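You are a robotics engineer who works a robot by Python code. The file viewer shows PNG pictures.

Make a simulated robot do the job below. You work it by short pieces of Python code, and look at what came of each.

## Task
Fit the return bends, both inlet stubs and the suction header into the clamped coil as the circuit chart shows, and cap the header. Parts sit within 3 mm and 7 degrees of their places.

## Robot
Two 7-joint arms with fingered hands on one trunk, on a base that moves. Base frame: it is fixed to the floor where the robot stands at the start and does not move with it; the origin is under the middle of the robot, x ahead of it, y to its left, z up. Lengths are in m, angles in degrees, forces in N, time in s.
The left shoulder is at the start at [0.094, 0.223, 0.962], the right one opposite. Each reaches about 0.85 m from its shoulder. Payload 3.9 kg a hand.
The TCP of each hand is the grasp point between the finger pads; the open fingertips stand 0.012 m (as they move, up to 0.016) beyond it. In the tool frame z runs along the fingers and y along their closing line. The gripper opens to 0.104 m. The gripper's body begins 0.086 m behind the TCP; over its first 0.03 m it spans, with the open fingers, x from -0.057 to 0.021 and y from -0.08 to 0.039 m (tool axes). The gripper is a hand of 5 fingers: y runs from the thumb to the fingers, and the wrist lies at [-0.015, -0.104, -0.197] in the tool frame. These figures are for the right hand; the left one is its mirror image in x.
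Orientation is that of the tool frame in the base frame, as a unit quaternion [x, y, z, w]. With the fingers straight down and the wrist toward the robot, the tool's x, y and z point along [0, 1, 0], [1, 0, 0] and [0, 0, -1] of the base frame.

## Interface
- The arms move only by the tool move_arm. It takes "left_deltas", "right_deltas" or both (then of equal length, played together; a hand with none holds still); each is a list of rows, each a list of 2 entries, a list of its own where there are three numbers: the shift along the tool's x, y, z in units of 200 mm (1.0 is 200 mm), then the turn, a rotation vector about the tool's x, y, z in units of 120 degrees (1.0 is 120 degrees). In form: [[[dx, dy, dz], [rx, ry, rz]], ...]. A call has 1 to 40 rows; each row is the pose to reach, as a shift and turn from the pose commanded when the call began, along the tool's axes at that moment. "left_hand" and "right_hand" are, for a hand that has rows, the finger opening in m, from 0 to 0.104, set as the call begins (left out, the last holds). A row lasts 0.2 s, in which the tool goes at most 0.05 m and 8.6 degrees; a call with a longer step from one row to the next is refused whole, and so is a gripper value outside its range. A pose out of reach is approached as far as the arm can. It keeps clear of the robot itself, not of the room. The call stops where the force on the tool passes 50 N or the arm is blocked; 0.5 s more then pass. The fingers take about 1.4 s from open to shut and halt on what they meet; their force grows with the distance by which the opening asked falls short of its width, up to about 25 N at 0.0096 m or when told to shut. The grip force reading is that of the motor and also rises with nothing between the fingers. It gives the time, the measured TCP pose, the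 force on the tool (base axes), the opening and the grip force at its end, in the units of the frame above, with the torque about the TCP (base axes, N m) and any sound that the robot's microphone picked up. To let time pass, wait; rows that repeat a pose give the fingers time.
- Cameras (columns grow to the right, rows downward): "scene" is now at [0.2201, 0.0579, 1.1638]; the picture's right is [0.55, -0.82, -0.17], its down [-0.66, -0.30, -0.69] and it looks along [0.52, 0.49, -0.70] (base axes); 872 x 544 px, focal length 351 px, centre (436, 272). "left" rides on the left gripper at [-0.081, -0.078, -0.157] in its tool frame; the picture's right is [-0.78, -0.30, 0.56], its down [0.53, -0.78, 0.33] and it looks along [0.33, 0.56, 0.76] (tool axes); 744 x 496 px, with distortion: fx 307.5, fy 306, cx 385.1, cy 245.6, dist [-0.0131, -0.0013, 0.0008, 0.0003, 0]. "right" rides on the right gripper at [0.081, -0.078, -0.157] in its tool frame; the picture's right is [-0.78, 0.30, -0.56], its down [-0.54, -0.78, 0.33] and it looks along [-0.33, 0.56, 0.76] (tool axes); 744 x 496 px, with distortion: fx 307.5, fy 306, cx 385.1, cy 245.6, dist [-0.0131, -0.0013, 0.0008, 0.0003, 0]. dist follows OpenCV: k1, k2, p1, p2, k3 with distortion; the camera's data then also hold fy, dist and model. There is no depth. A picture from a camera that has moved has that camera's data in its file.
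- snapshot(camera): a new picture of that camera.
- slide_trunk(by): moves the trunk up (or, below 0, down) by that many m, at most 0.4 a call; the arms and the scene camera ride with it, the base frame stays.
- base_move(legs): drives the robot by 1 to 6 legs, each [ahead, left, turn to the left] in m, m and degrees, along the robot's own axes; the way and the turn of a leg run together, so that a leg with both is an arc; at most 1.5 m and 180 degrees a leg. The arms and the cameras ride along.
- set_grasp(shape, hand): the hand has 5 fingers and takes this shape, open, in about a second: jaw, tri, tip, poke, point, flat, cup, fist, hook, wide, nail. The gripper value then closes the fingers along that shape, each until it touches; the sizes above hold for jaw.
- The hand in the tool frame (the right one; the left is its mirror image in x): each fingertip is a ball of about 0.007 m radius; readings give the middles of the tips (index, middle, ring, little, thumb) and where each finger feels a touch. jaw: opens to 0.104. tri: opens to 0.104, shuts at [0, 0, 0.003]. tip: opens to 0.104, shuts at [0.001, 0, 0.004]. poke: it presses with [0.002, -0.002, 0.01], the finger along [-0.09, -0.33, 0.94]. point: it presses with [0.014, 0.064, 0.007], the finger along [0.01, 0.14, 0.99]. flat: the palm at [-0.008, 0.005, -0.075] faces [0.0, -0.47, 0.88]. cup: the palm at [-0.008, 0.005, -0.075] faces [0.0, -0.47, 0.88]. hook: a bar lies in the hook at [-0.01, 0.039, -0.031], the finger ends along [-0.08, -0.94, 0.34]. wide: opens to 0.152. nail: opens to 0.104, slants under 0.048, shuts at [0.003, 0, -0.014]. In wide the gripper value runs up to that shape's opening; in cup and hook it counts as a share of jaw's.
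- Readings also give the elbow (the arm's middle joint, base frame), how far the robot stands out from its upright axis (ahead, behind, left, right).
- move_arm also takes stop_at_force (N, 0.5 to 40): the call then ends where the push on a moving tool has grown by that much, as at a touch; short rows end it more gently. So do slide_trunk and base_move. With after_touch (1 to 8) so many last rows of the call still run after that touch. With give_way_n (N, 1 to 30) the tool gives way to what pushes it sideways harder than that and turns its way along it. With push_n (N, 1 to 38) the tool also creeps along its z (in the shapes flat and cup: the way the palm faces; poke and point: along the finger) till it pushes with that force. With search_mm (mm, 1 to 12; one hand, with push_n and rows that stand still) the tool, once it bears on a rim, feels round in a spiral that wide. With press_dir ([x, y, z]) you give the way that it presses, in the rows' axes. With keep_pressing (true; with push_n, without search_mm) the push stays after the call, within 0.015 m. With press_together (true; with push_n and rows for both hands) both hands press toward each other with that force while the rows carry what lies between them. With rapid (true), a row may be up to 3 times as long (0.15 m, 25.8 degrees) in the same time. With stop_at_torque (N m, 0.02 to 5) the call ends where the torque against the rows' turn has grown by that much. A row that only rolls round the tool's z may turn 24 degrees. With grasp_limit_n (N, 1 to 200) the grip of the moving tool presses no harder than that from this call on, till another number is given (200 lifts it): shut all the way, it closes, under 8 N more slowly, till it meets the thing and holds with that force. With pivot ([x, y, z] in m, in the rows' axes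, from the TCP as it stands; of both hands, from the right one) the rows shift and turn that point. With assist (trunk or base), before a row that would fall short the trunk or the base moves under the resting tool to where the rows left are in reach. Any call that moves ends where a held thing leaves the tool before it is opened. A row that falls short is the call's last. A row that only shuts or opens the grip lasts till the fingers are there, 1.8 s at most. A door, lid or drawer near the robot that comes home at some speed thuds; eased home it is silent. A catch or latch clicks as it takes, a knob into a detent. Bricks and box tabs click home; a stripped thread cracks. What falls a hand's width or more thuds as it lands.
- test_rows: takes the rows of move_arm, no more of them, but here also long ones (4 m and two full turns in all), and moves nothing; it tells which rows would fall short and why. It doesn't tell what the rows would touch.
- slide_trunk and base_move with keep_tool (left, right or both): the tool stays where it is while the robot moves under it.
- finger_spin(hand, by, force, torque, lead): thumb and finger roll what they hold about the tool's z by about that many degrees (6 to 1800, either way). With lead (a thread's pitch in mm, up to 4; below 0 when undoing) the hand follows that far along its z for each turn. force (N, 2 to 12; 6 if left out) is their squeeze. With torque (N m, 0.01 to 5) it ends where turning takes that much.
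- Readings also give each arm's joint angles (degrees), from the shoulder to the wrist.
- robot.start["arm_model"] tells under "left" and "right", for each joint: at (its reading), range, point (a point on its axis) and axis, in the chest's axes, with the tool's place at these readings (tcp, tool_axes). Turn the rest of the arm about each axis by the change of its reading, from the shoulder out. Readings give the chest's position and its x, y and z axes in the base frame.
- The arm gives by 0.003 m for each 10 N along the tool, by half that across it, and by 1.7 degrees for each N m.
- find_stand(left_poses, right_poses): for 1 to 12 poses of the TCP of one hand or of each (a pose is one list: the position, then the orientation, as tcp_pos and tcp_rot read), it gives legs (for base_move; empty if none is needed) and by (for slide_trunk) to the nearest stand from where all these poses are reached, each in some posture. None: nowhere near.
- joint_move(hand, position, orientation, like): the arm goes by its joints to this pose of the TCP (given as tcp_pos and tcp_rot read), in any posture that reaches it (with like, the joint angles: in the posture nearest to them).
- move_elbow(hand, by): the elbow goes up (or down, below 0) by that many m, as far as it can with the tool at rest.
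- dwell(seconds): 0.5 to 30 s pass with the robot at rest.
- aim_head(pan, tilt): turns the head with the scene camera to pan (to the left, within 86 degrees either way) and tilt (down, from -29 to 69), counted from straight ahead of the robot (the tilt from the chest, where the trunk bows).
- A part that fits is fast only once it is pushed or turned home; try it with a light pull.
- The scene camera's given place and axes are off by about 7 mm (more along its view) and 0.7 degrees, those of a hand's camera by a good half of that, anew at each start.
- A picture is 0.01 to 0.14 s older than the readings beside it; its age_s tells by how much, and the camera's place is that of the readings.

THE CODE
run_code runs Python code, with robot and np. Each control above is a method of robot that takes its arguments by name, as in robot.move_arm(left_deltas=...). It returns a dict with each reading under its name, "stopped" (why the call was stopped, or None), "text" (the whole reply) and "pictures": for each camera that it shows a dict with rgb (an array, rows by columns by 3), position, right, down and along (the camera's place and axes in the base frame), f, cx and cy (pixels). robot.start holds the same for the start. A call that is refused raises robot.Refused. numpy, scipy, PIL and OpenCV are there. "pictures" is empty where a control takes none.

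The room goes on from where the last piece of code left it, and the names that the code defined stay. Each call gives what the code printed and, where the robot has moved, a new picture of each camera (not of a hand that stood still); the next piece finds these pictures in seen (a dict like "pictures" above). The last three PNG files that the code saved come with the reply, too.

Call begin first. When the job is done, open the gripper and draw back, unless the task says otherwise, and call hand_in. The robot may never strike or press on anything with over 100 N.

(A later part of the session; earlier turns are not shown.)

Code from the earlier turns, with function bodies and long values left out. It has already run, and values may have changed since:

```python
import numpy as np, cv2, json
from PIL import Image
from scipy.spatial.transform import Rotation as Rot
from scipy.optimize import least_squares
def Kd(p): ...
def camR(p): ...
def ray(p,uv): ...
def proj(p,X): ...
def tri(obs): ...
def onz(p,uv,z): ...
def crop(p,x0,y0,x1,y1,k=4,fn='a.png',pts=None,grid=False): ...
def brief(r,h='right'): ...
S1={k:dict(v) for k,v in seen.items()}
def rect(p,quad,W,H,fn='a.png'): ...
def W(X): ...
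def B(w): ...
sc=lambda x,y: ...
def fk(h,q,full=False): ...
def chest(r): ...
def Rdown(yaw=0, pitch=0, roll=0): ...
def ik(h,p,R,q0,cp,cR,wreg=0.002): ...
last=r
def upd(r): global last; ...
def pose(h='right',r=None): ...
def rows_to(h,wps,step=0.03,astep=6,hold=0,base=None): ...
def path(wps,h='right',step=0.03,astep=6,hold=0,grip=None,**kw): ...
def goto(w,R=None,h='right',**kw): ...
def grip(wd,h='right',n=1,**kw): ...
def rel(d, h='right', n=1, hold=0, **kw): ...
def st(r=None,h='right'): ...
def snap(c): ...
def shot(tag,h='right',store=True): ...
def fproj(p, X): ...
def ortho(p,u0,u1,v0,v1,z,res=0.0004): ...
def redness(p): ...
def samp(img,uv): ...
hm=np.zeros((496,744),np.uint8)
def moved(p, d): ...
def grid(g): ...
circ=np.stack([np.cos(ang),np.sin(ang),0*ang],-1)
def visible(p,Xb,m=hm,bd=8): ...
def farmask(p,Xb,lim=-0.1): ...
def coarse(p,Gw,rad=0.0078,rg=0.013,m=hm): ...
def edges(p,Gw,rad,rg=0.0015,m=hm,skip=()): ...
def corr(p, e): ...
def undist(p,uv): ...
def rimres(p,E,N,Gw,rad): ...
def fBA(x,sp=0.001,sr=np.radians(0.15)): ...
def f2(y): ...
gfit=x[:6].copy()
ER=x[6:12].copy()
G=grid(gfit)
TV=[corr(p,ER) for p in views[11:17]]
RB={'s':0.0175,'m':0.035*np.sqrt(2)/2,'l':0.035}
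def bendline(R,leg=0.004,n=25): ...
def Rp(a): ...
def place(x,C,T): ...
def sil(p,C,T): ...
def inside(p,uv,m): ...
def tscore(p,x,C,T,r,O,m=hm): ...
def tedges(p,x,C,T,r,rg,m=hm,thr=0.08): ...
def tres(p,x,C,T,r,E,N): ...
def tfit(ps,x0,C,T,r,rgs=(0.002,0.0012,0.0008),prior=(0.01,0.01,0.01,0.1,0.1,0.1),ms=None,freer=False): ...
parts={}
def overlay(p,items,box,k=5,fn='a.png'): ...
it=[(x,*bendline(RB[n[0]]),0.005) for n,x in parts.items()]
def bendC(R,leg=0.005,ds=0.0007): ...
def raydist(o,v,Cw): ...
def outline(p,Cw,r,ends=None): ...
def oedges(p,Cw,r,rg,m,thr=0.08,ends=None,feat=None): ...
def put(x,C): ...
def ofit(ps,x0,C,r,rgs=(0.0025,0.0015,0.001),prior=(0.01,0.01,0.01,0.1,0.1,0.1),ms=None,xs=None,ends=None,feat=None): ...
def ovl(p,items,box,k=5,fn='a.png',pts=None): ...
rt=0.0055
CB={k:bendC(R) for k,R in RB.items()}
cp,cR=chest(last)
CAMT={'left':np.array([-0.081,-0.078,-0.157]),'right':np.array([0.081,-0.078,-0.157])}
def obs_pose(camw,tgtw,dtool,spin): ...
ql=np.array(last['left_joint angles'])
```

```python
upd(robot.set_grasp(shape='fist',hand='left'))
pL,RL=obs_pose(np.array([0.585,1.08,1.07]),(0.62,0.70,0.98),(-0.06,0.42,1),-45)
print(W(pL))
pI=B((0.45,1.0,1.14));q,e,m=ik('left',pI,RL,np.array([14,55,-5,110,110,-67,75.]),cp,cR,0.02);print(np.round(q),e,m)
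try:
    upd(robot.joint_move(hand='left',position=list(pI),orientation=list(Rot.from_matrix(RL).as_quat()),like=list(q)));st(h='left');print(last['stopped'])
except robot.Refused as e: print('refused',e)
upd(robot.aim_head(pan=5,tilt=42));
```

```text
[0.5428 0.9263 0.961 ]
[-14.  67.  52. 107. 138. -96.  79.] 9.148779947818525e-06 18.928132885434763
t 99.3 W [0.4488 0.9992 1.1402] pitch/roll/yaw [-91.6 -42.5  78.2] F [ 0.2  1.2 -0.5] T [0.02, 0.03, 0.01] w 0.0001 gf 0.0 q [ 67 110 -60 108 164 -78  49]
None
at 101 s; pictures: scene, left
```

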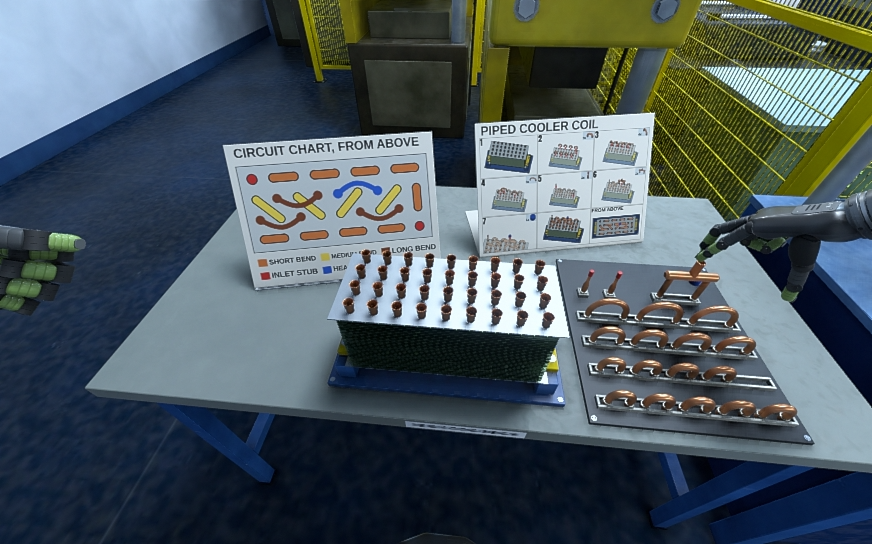

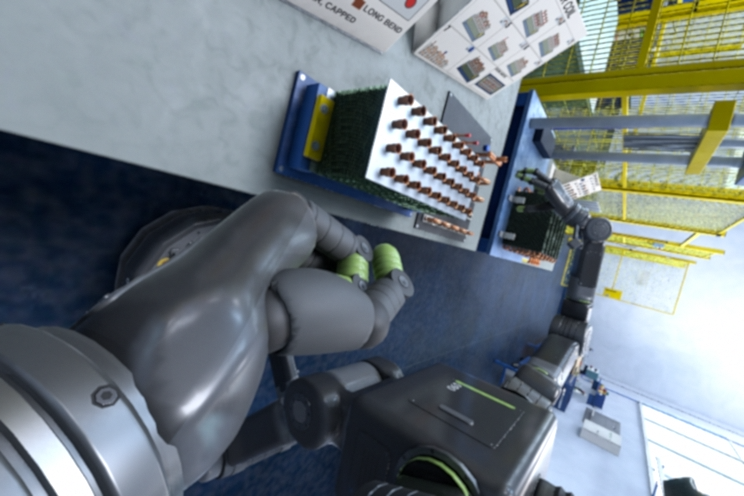

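```python
path([((0.48,0.98,0.98),RL),(W(pL),RL)],h='left',hold=2);st(h='left')
def settle(w,R,h='right',tol=0.0006,n=2,**kw):
    for i in range(n):
        p,Rm=pose(h)
        if np.linalg.norm(W(p)-w)<tol and np.degrees(Rot.from_matrix(Rm.T@R).magnitude())<0.35: break
        goto(w,R,h,hold=2,**kw)
x=parts['s2'];w=x[:3]+(0,0,0.04)
path([((0.60,0.25,0.93),Rdown(0)),(w,Rdown(0))],grip=0.028,hold=3);st();print(last['right_fingertips'])
for i in range(3):
    upd(robot.dwell(seconds=0.5));st()
```

```text
t 105.4 W [0.5455 0.9288 0.9622] pitch/roll/yaw [-91.8 -42.5  78.6] F [ 0.  -0.6  0. ] T [0.02, 0.01, 0.03] w 0.0001 gf 0.1 q [ 59  86 -74 103 155 -55  37]
t 108.7 W [0.5542 0.2657 0.8466] pitch/roll/yaw [0.1 0.1 0.2] F [-0.2  0.3 -0.5] T [0.0, 0.0, 0.01] w 0.0294 gf 0.0 q [ 100   94 -115  126   51  -46   48]
[[0.0092, 0.021, 0.0041], [-0.0075, 0.0214, 0.0043], [-0.0254, -0.007, -0.0561], [-0.0364, -0.0081, -0.0622], [-0.0003, -0.0219, 0.0029]]
t 109.2 W [0.5542 0.2656 0.8466] pitch/roll/yaw [0.  0.2 0.2] F [-0.3  0.7 -0.3] T [0.0, 0.01, -0.01] w 0.0294 gf 0.0 q [ 100   94 -115  126   51  -46   48]
t 109.7 W [0.5543 0.2655 0.8466] pitch/roll/yaw [0.  0.2 0.2] F [0.1 0.4 0.8] T [0.03, -0.01, 0.01] w 0.0294 gf 0.1 q [ 100   94 -115  126   51  -46   48]
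t 110.2 W [0.5543 0.2655 0.8466] pitch/roll/yaw [0.  0.2 0.2] F [-0.1  0.  -0.1] T [0.0, 0.0, -0.01] w 0.0294 gf 0.0 q [ 100   94 -115  126   51  -46   48]
at 110 s; pictures: scene, right, left
```

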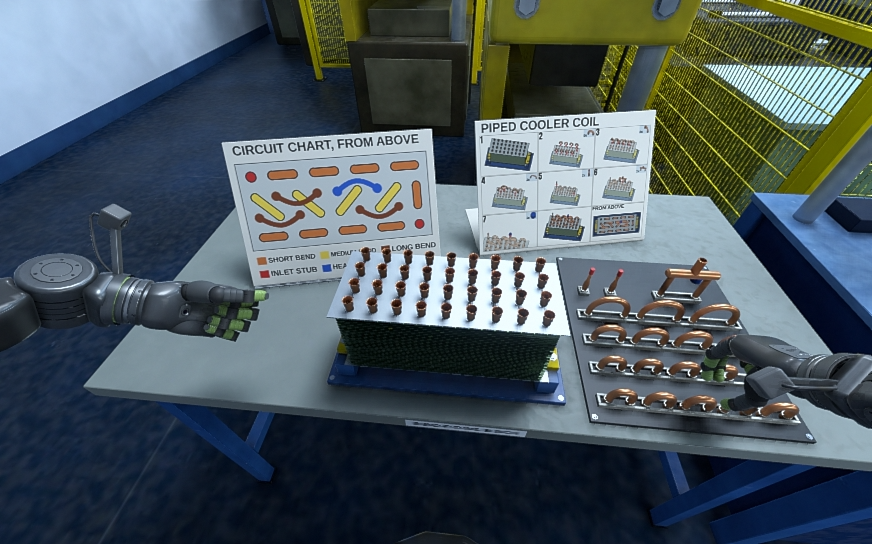

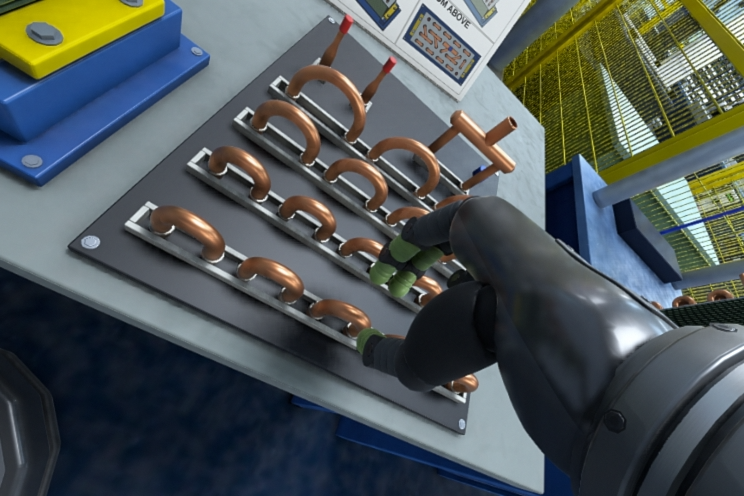

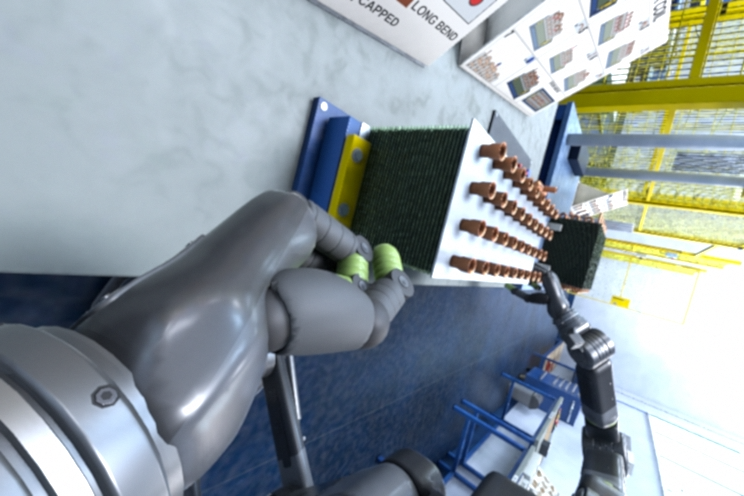

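```python
def cam(h='right'):
    p=shot('x',h,store=False)
    return corr(p,ER) if h=='right' else p
def greenmask(p):
    im=p['rgb'].astype(int);g=((im[...,1]-im[...,0]>8)&(im[...,1]-im[...,2]>15)).astype(np.uint8)
    g=cv2.dilate(cv2.morphologyEx(g,cv2.MORPH_OPEN,np.ones((2,2),np.uint8)),np.ones((5,5),np.uint8));return g
hp2=np.array([(372,365),(372,335),(400,335),(425,295),(412,262),(400,232),(460,188),(520,195),(744,300),(744,496),(560,496),(490,380),(410,400)])
hm2=np.zeros((496,744),np.uint8);cv2.fillPoly(hm2,[hp2.astype(np.int32)],1)
p=cam();m=hm2|greenmask(p)
for n_ in('s0','s1','s2','s5','s6','m0','m1','l0','l1'):
    x,info,_=ofit([p],parts[n_],CB[n_[0]],rt,ms=[m],prior=(0.01,0.01,0.0001,0.003,0.003,0.003));print(n_,((x-parts[n_])[:3]*1000).round(1),info)
ovl(p,[(put(parts[n_],CB[n_[0]]),rt) for n_ in('s0','s1','s2','s5','s6','m0','m1')],(140,90,440,370),5,'a.png')
x=parts['s2'];w=x[:3]+(0,0,0.001)
goto(w+(0,0,0.015),Rdown(0),hold=2);st()
goto(w,Rdown(0),hold=2,step=0.005,stop_at_force=5);st()
```

```text
s0 [-1.4 -0.1 -0. ] [(110, 0.19)]
s1 [-1.1 -0.  -0. ] [(100, 0.21)]
s2 [-0.7 -0.2  0. ] [(75, 0.13)]
s5 [-1.   0.2 -0. ] [(106, 0.29)]
s6 [-0.5  0.2 -0. ] [(98, 0.28)]
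m0 [-0.8  0.2 -0. ] [(127, 0.46)]
m1 [ 0.4 -0.2  0. ] [(116, 0.36)]
l0 [-1.1  0.2 -0. ] [(143, 0.17)]
l1 [-0.3  0.1 -0. ] [(135, 0.29)]
t 111.2 W [0.5557 0.2672 0.8252] pitch/roll/yaw [ 0.1  0.1 -0.3] F [ 0.4  1.1 -1. ] T [-0.01, 0.0, -0.01] w 0.0294 gf 0.0 q [  97   92 -117  124   45  -44   53]
t 112.5 W [0.5562 0.2647 0.809 ] pitch/roll/yaw [-0.   0.   0.2] F [ 0.  -0.5 -0.5] T [-0.03, 0.02, -0.01] w 0.0294 gf 0.0 q [  95   91 -118  123   42  -41   55]
at 113 s; pictures: scene, right, a.png
```

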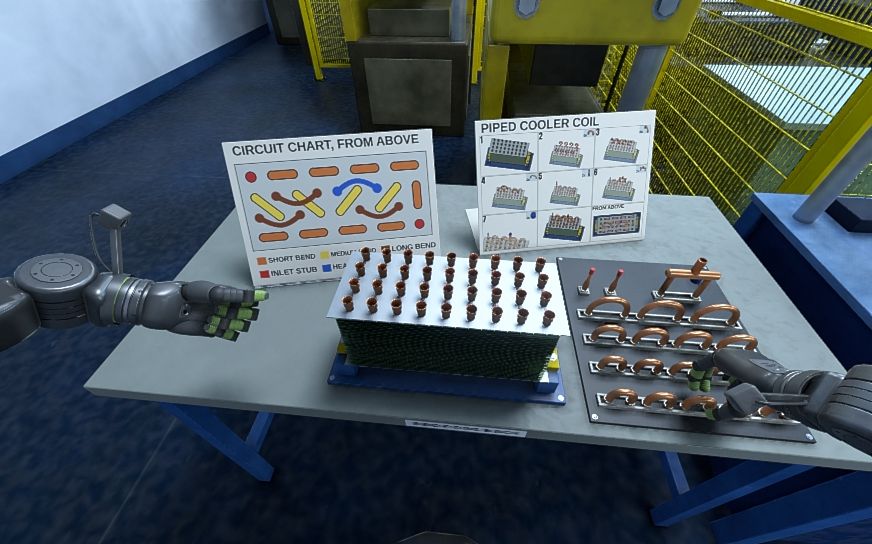

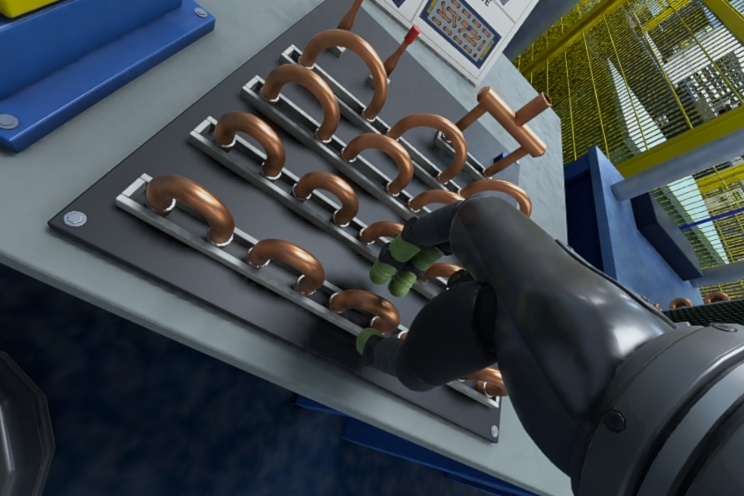

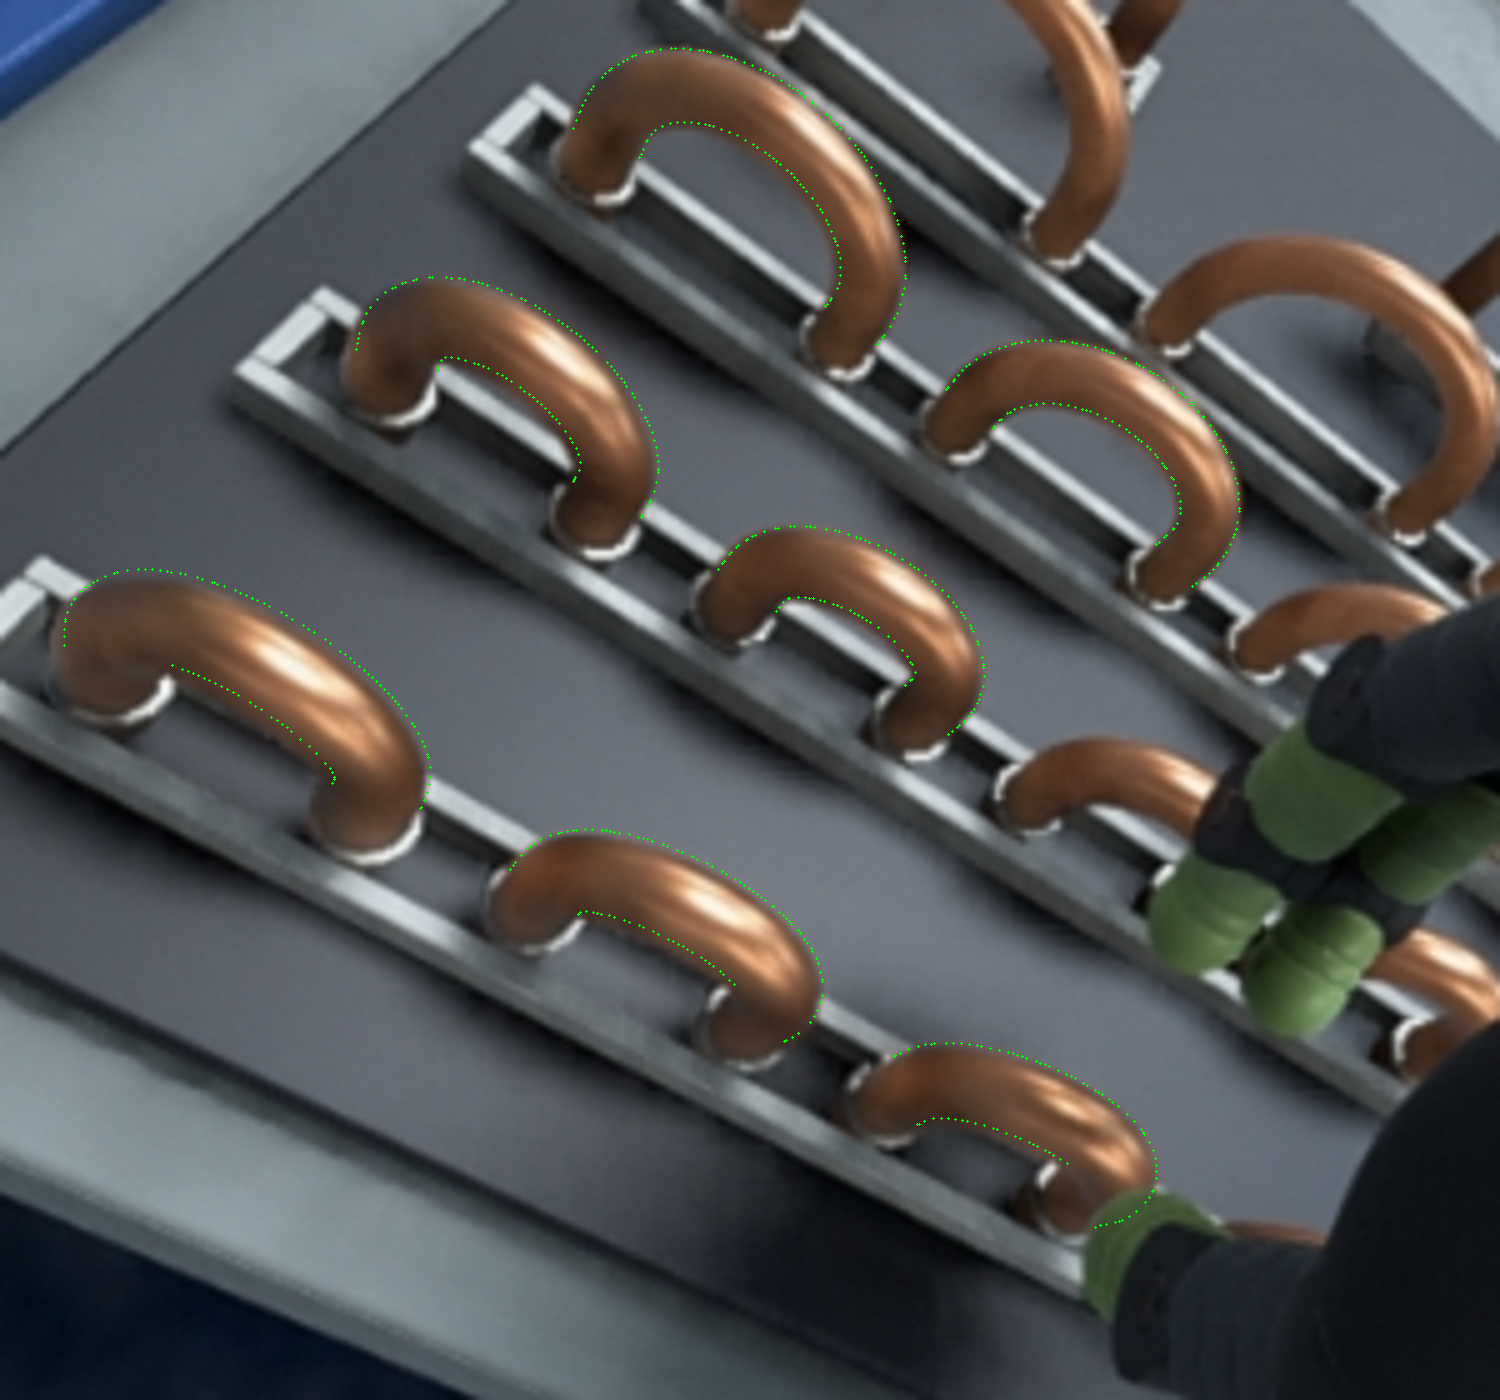

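```python
def toolpose(p):
    # tool pose from the (uncorrected) readings stored with the picture
    return pose(p['cam'],p['r'])
def tips(p,r=None):
    r=r or p['r'];t,R=pose('right',r);return t+np.array(r['right_fingertips'])@R.T
def balls(p,X,r=0.007):
    out=[]
    for c in X:
        d=c-p['position'];d/=np.linalg.norm(d);e1=np.cross(d,p['down']);e1/=np.linalg.norm(e1);e2=np.cross(d,e1)
        out.append(fproj(p,c+r*(circ[:,:1]*e1+circ[:,1:2]*e2)))
    return np.vstack(out)
p=cam();m=hm2|greenmask(p)
for n_ in('s0','s1','s2','s5','s6'):
    x,info,_=ofit([p],parts[n_],CB[n_[0]],rt,ms=[m],prior=(0.01,0.01,0.0001,0.003,0.003,0.003));print(n_,((x-parts[n_])[:3]*1000).round(1),info)
print(W(tips(p)),fproj(p,pose()[0]))
ovl(p,[(put(parts[n_],CB[n_[0]]),rt) for n_ in('s1','s2')],(290,230,450,380),9,'a.png',pts=np.vstack([balls(p,tips(p)[[0,1,4]]),fproj(p,pose()[0])]));
```

```text
s0 [-1.7 -0.2 -0. ] [(121, 0.19)]
s1 [-1.5  0.2 -0. ] [(102, 0.2)]
s2 [-1.2  0.8 -0. ] [(99, 0.2)]
s5 [-1.8  0.1 -0. ] [(100, 0.17)]
s6 [-1.5  0.6 -0. ] [(91, 0.2)]
[[0.5772 0.274  0.8049]
 [0.5777 0.2573 0.8047]
 [0.5493 0.2392 0.8651]
 [0.5483 0.2282 0.8712]
 [0.5343 0.2643 0.8061]] [385.2748 306.383 ]
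at 113 s; pictures: a.png
```

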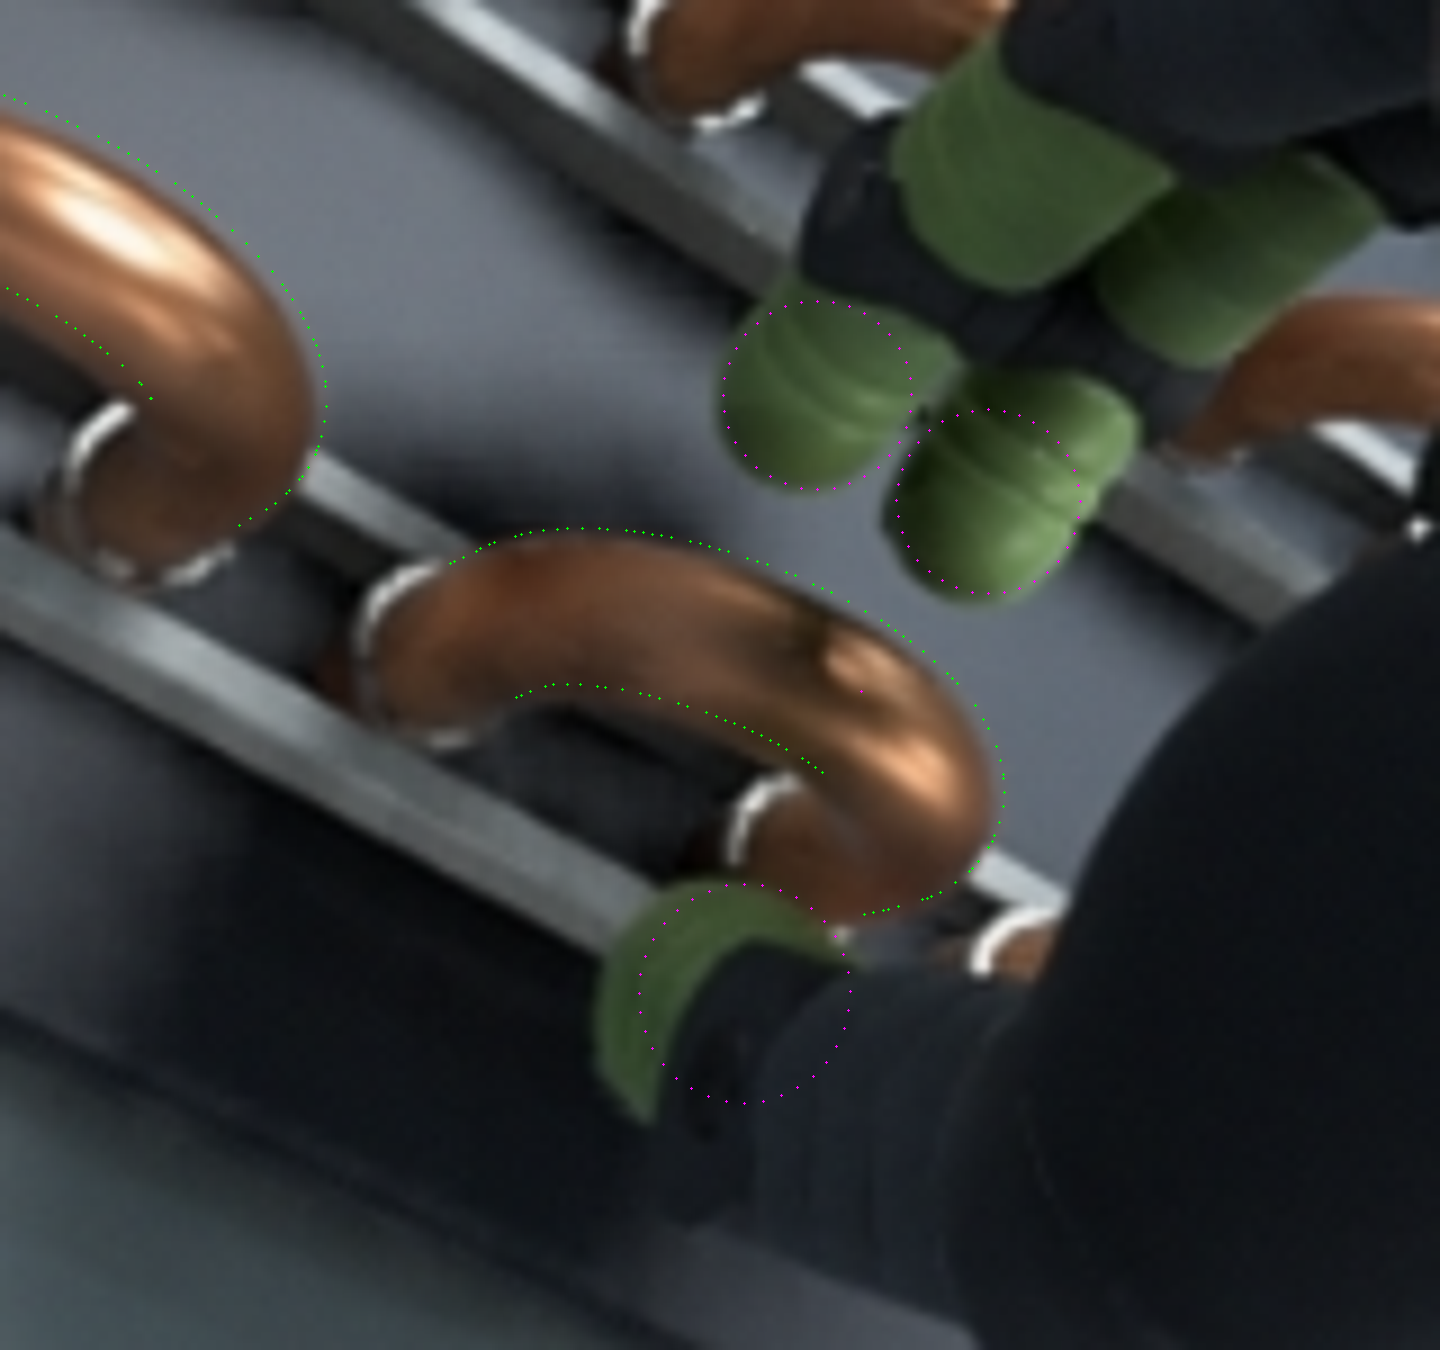

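```python
rel((-0.0008,0.002,0),hold=2);st()
r=grip(0.0,grasp_limit_n=15,n=1);st();print(r['text'][r['text'].find('right_tcp'):])
p=cam();m=hm2|greenmask(p)
x,info,Es=ofit([p],parts['s2'],CB['s'],rt,ms=[m],prior=(0.003,0.003,0.001,0.03,0.03,0.03));print(((x-parts['s2'])[:3]*1000).round(1),np.degrees(x[3:]),info)
ovl(p,[(put(x,CB['s']),rt)],(290,230,450,380),9,'a.png',pts=np.vstack([balls(p,tips(p)[[0,1,4]]),Es[0]]));
```

```text
t 113.2 W [0.5557 0.2671 0.8082] pitch/roll/yaw [-0.   0.   0.2] F [-0.1  0.4 -0.5] T [0.0, 0.0, 0.0] w 0.0294 gf 0.1 q [  95   91 -118  123   42  -41   56]
t 114.8 W [0.556  0.267  0.8082] pitch/roll/yaw [-0.   0.   0.2] F [0.6 0.7 0.4] T [0.01, 0.02, -0.01] w 0.0092 gf 14.9 q [  95   91 -118  123   42  -41   56]
right_tcp_pos: [0.5122, 0.3436, 0.8082]
right_tcp_rot: [0.654, 0.757, 0.0, 0.0]
right_force: [0.5, 0.8, 0.4]
right_mean force: [0.39, 0.02, 0.3]
right_torque: [0.01, 0.02, -0.01]
right_gripper_width: 0.0092
right_grip_force: 14.9
right_shape: tri
right_fingertips: [[0.0094, 0.0089, 0.0036], [-0.0089, 0.0089, 0.0036], [-0.0251, -0.007, -0.058], [-0.0358, -0.0074, -0.0636], [-0.0004, -0.0132, 0.0022]]
right_touch: [[0.0086, 0.0039, 0.0045], [-0.0085, 0.0042, 0.0024], -, -, [0.0006, -0.0087, 0.0027]]
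right_joint angles: [95.2, 90.7, -118.3, 123.2, 41.6, -40.9, 55.9]
right_elbow: [0.2011, 0.1339, 1.126]
right joints allow a turn about the tool's z of: [120.0, -20.0]
trunk travel left (down, up): [-0.255, 0.137]
robot x, y, heading: [0.0729, 0.6719, 9.1]
stands out: [0.439, 0.393, 0.609, 0.617]
chest position: [0.0625, 0.6704, 1.1373]
chest axes: [[0.9859, 0.1522, -0.07], [-0.1526, 0.9883, 0.0], [0.0692, 0.0107, 0.9975]]
head pan, tilt: [4.9, 42.0]
[-1.5  0.1  0.5] [ 0.162  -1.8152  0.0965] [(43, 0.16)]
at 115 s; pictures: scene, right, a.png
```

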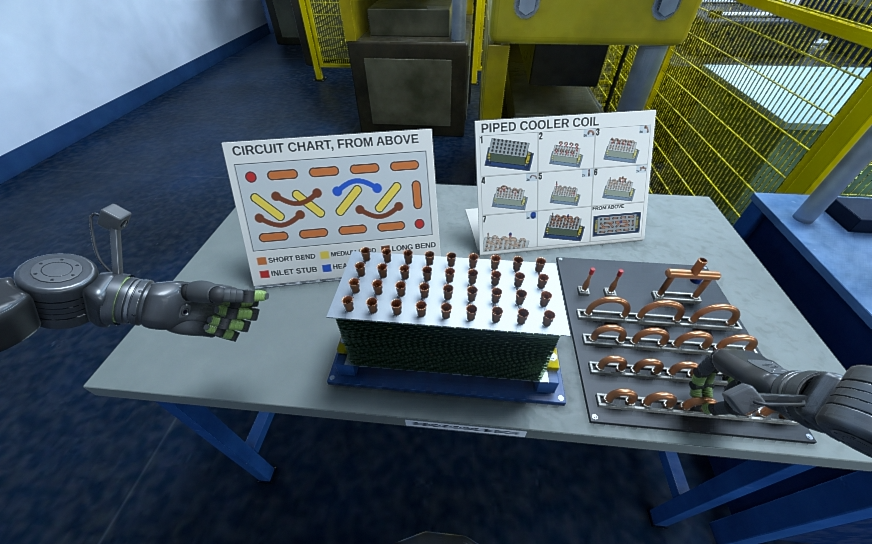

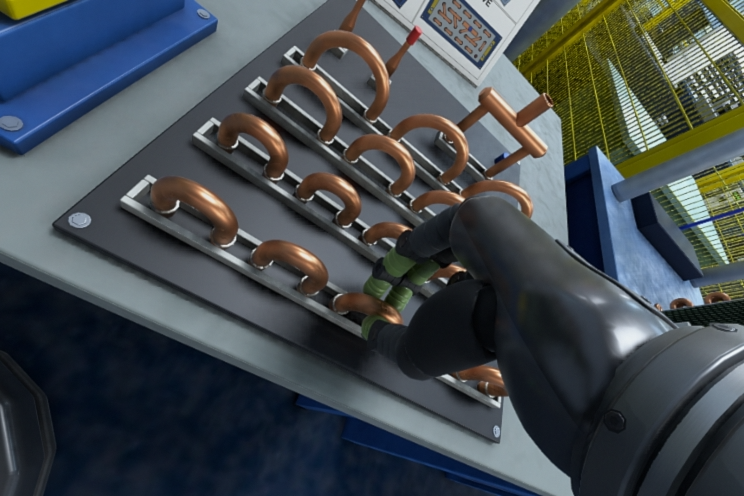

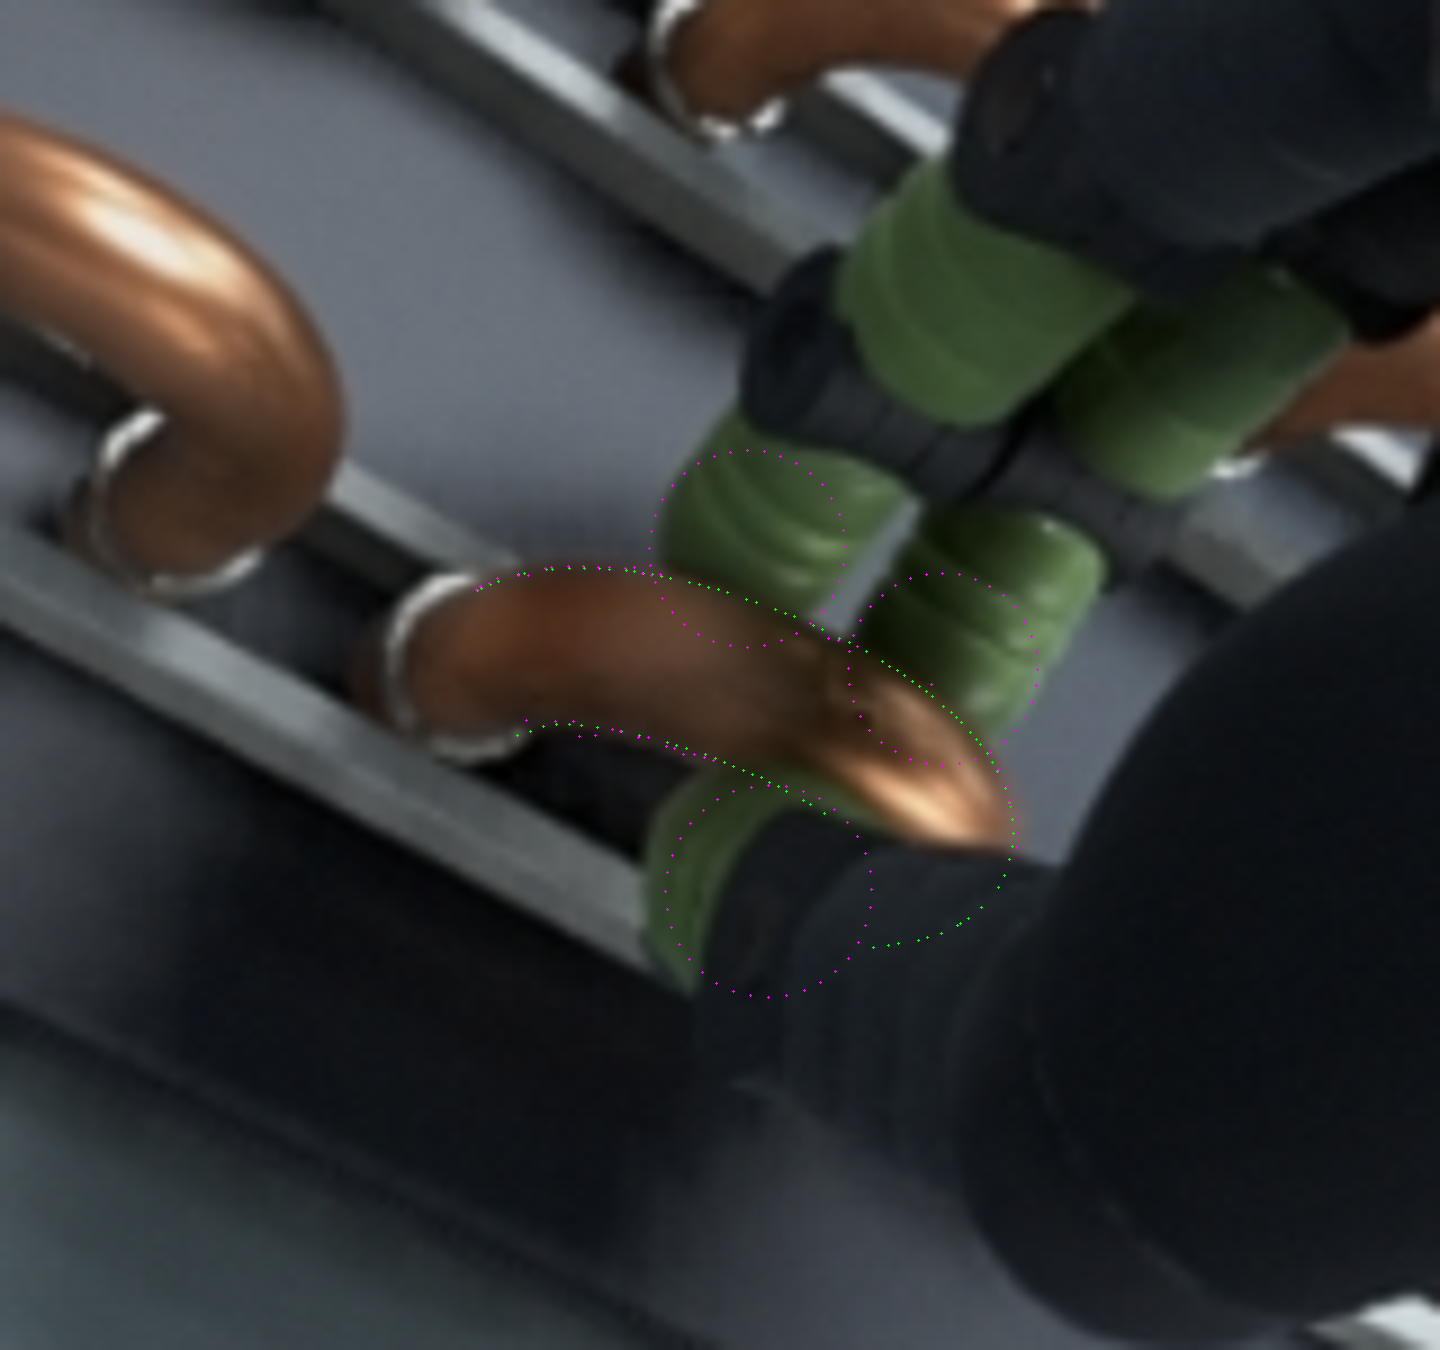

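```python
rel((0,0,0.03),n=4,hold=1);st();print(last['right_touch'])
YG=np.degrees(gfit[3])
tgt=(G[1,0]+G[2,0])/2
w=tgt+(0.002,0,0.0375+0.012)
path([((0.62,0.30,1.04),Rdown(0)),(w+(0,0,0.03),Rdown(YG))],hold=1);st()
goto(w,Rdown(YG),step=0.01,hold=3);st();print(last['right_touch'],last['right_fingertips'])
pr=cam();pl=cam('left');ps=snap('scene')
X=B(tgt+(0,0,0.025))
def around(p,X,hw,k,fn=None):
    x,y=fproj(p,X);return crop(p,x-hw,y-hw,x-hw+2*hw,y+hw,k,fn)
def ar(p,X,hw,k):
    x,y=np.round(fproj(p,X)).astype(int);return crop(p,x-hw,y-hw,x+hw,y+hw,k,None)
Image.fromarray(np.hstack([ar(pr,X,60,6),np.rot90(ar(pl,X,60,6)),ar(ps,X,40,9)])).save('a.png')
```

```text
t 116.0 W [0.5539 0.2675 0.837 ] pitch/roll/yaw [ 0.2 -0.   0.2] F [ 0.1 -0.  -0.8] T [-0.02, -0.01, 0.03] w 0.0076 gf 14.9 q [  97   93 -114  125   48  -45   50]
[[0.0092, 0.0039, 0.0044], [-0.009, 0.0037, 0.0028], None, None, [-0.0002, -0.0088, 0.0023]]
t 122.3 W [0.6873 0.7637 1.0407] pitch/roll/yaw [-0.  -0.2  0.2] F [-0.3 -0.2 -0.1] T [-0.05, 0.04, -0.01] w 0.0077 gf 14.6 q [114   0 -98  80  75 -80  83]
t 123.6 W [0.6842 0.7639 1.0119] pitch/roll/yaw [-0.  -0.2  0.2] F [ 0.1 -0.  -0.9] T [-0.01, 0.01, -0.04] w 0.0071 gf 15.1 q [ 112    0 -100   83   72  -79   86]
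[[0.008, 0.004, 0.0038], [-0.008, 0.0034, 0.0016], None, None, [0.0, -0.0076, 0.0019]] [[0.0081, 0.0088, 0.0036], [-0.0066, 0.0083, 0.0032], [-0.0253, -0.0042, -0.0646], [-0.0376, -0.0063, -0.0706], [-0.0004, -0.0132, 0.0022]]
at 124 s; pictures: scene, right
```

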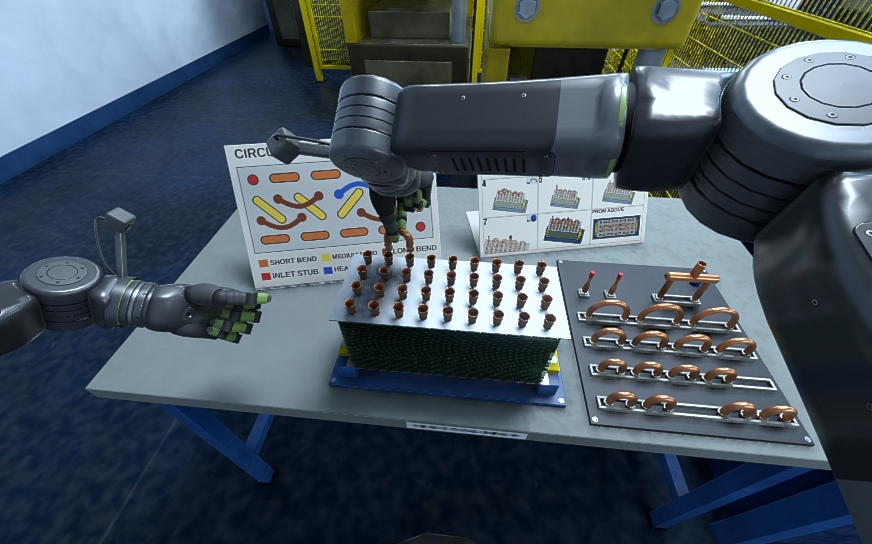

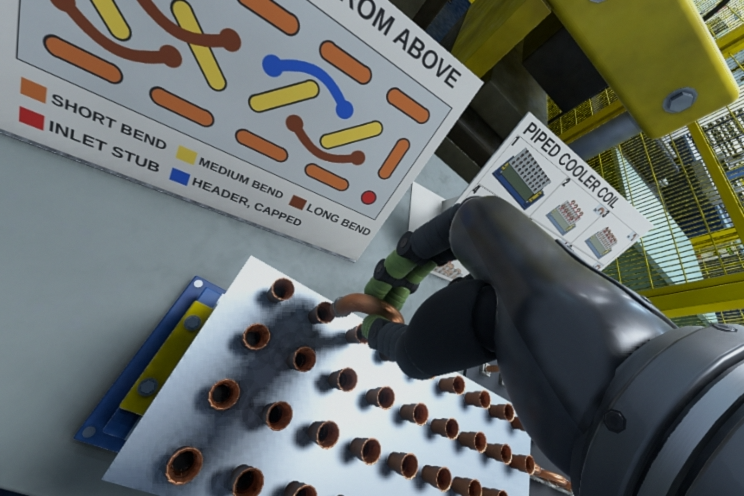

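View /workdir/runs/start0/a.png

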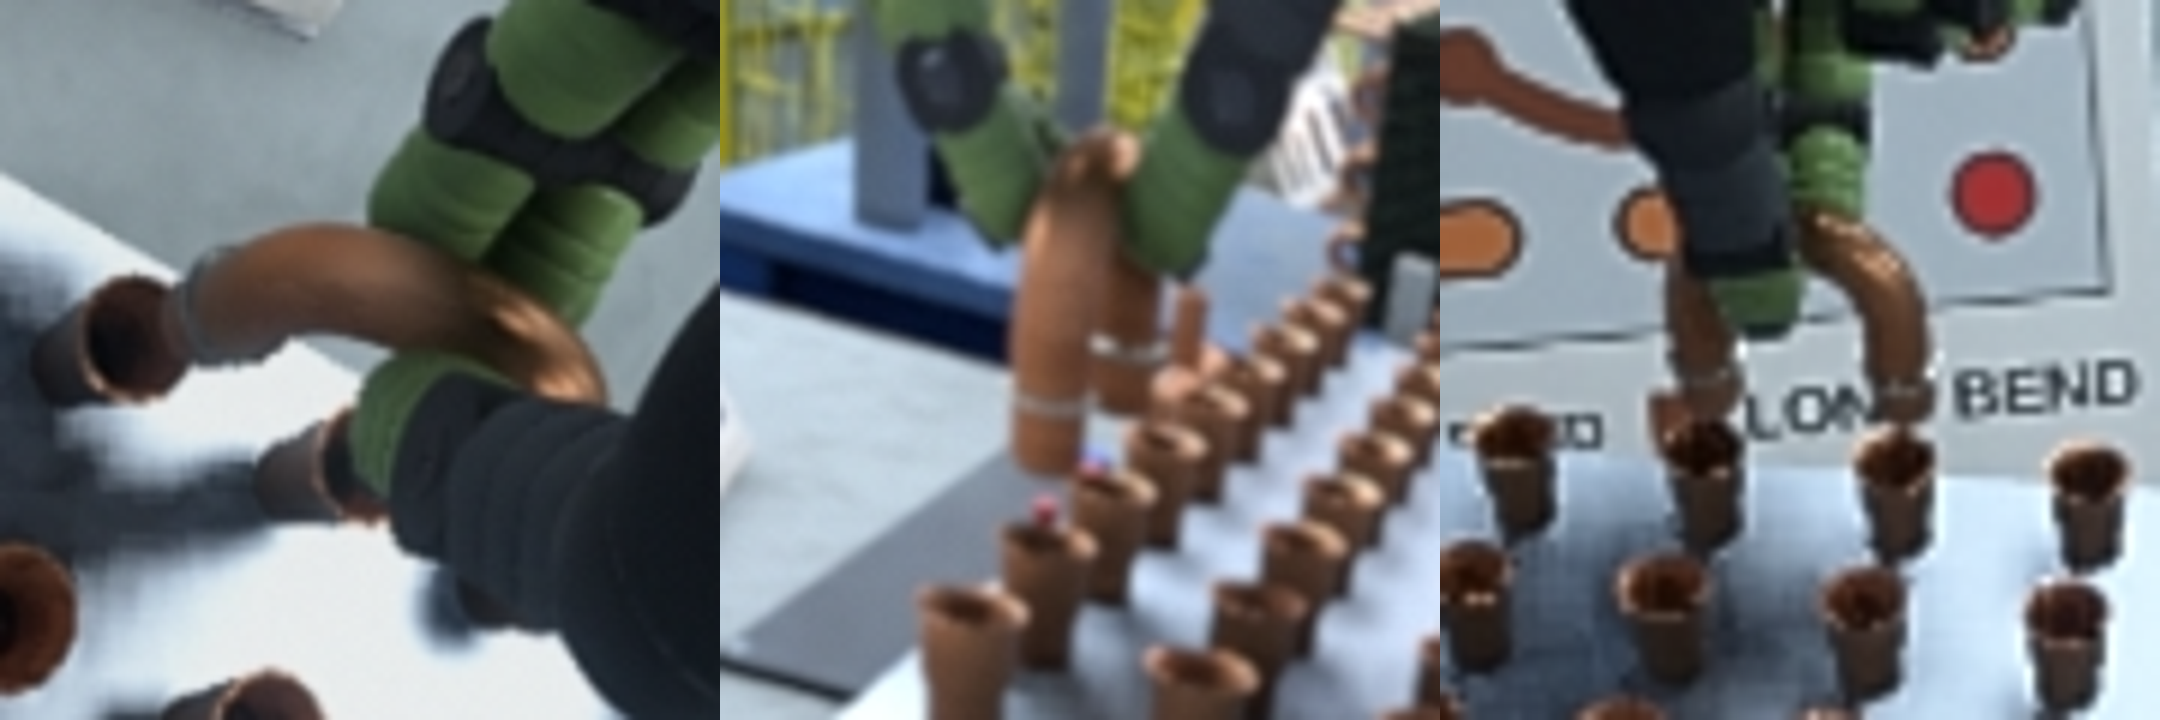

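```python
def reg(p,m,skip=(),sp=0.001,sr=0.1,rgs=(0.002,0.001),verbose=True):
    d=np.zeros(6)
    for rg in rgs:
        q=moved(p,d);E=edges(q,G,gfit[5],rg,m,skip)
        if len(E)<30: print('few edges');return p
        N=undist(p,E[:,2:])
        def f(d):
            rr=rimres(moved(p,d),E,N,G,gfit[5])/0.25
            return np.r_[0.4*np.sign(rr)*np.sqrt(2*(np.sqrt(1+rr*rr)-1)),d[:3]/np.radians(sr),d[3:]/sp]
        d=least_squares(f,d,x_scale=0.001).x
    q=moved(p,d)
    if verbose: print('reg',p.get('cam'),len(E),'rot',np.degrees(W(d[:3])).round(2),'shift',(W(d[3:])*1000).round(1),'med',np.median(abs(rimres(q,E,N,G,gfit[5]))).round(2))
    return q
m=hm2|greenmask(pr);prr=reg(pr,m,skip=[(1,0),(2,0)])
ps=dict(ps)
ob=coarse(ps,G,0.0074,0.012,None);Xs=B(np.array([G[i,j] for i,j,_ in ob]));uv=np.array([o[2] for o in ob])
o=least_squares(lambda d:np.r_[(fproj(moved(ps,d),Xs)-uv).ravel(),d[:3]/0.012*0.5,d[3:]/0.007*0.5],np.zeros(6),loss='soft_l1',f_scale=0.5,x_scale=0.01);print(o.x,np.median(abs(o.fun)))
psr=reg(moved(ps,o.x),None,sp=0.005,sr=0.5,skip=[(1,0),(2,0)])
rims=lambda p,r=0.0074:fproj(p,(B(G).reshape(-1,1,3)+circ*r)).reshape(-1,2)
ovl(pl,[],(430,110,580,300),8,'b.png',pts=rims(pl))
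ovl(psr,[],(325,220,575,340),7,'c.png',pts=rims(psr));
```

```text
reg right 249 rot [-0.05 -0.04 -0.01] shift [ 1.5 -0.9 -0.5] med 0.18
[ 0.0041 -0.0027  0.0079 -0.0069 -0.0097  0.0021] 0.14964963143989962
reg None 141 rot [-0.01 -0.01  0.03] shift [-0.7  0.   1. ] med 0.17
at 124 s; pictures: b.png, c.png
```

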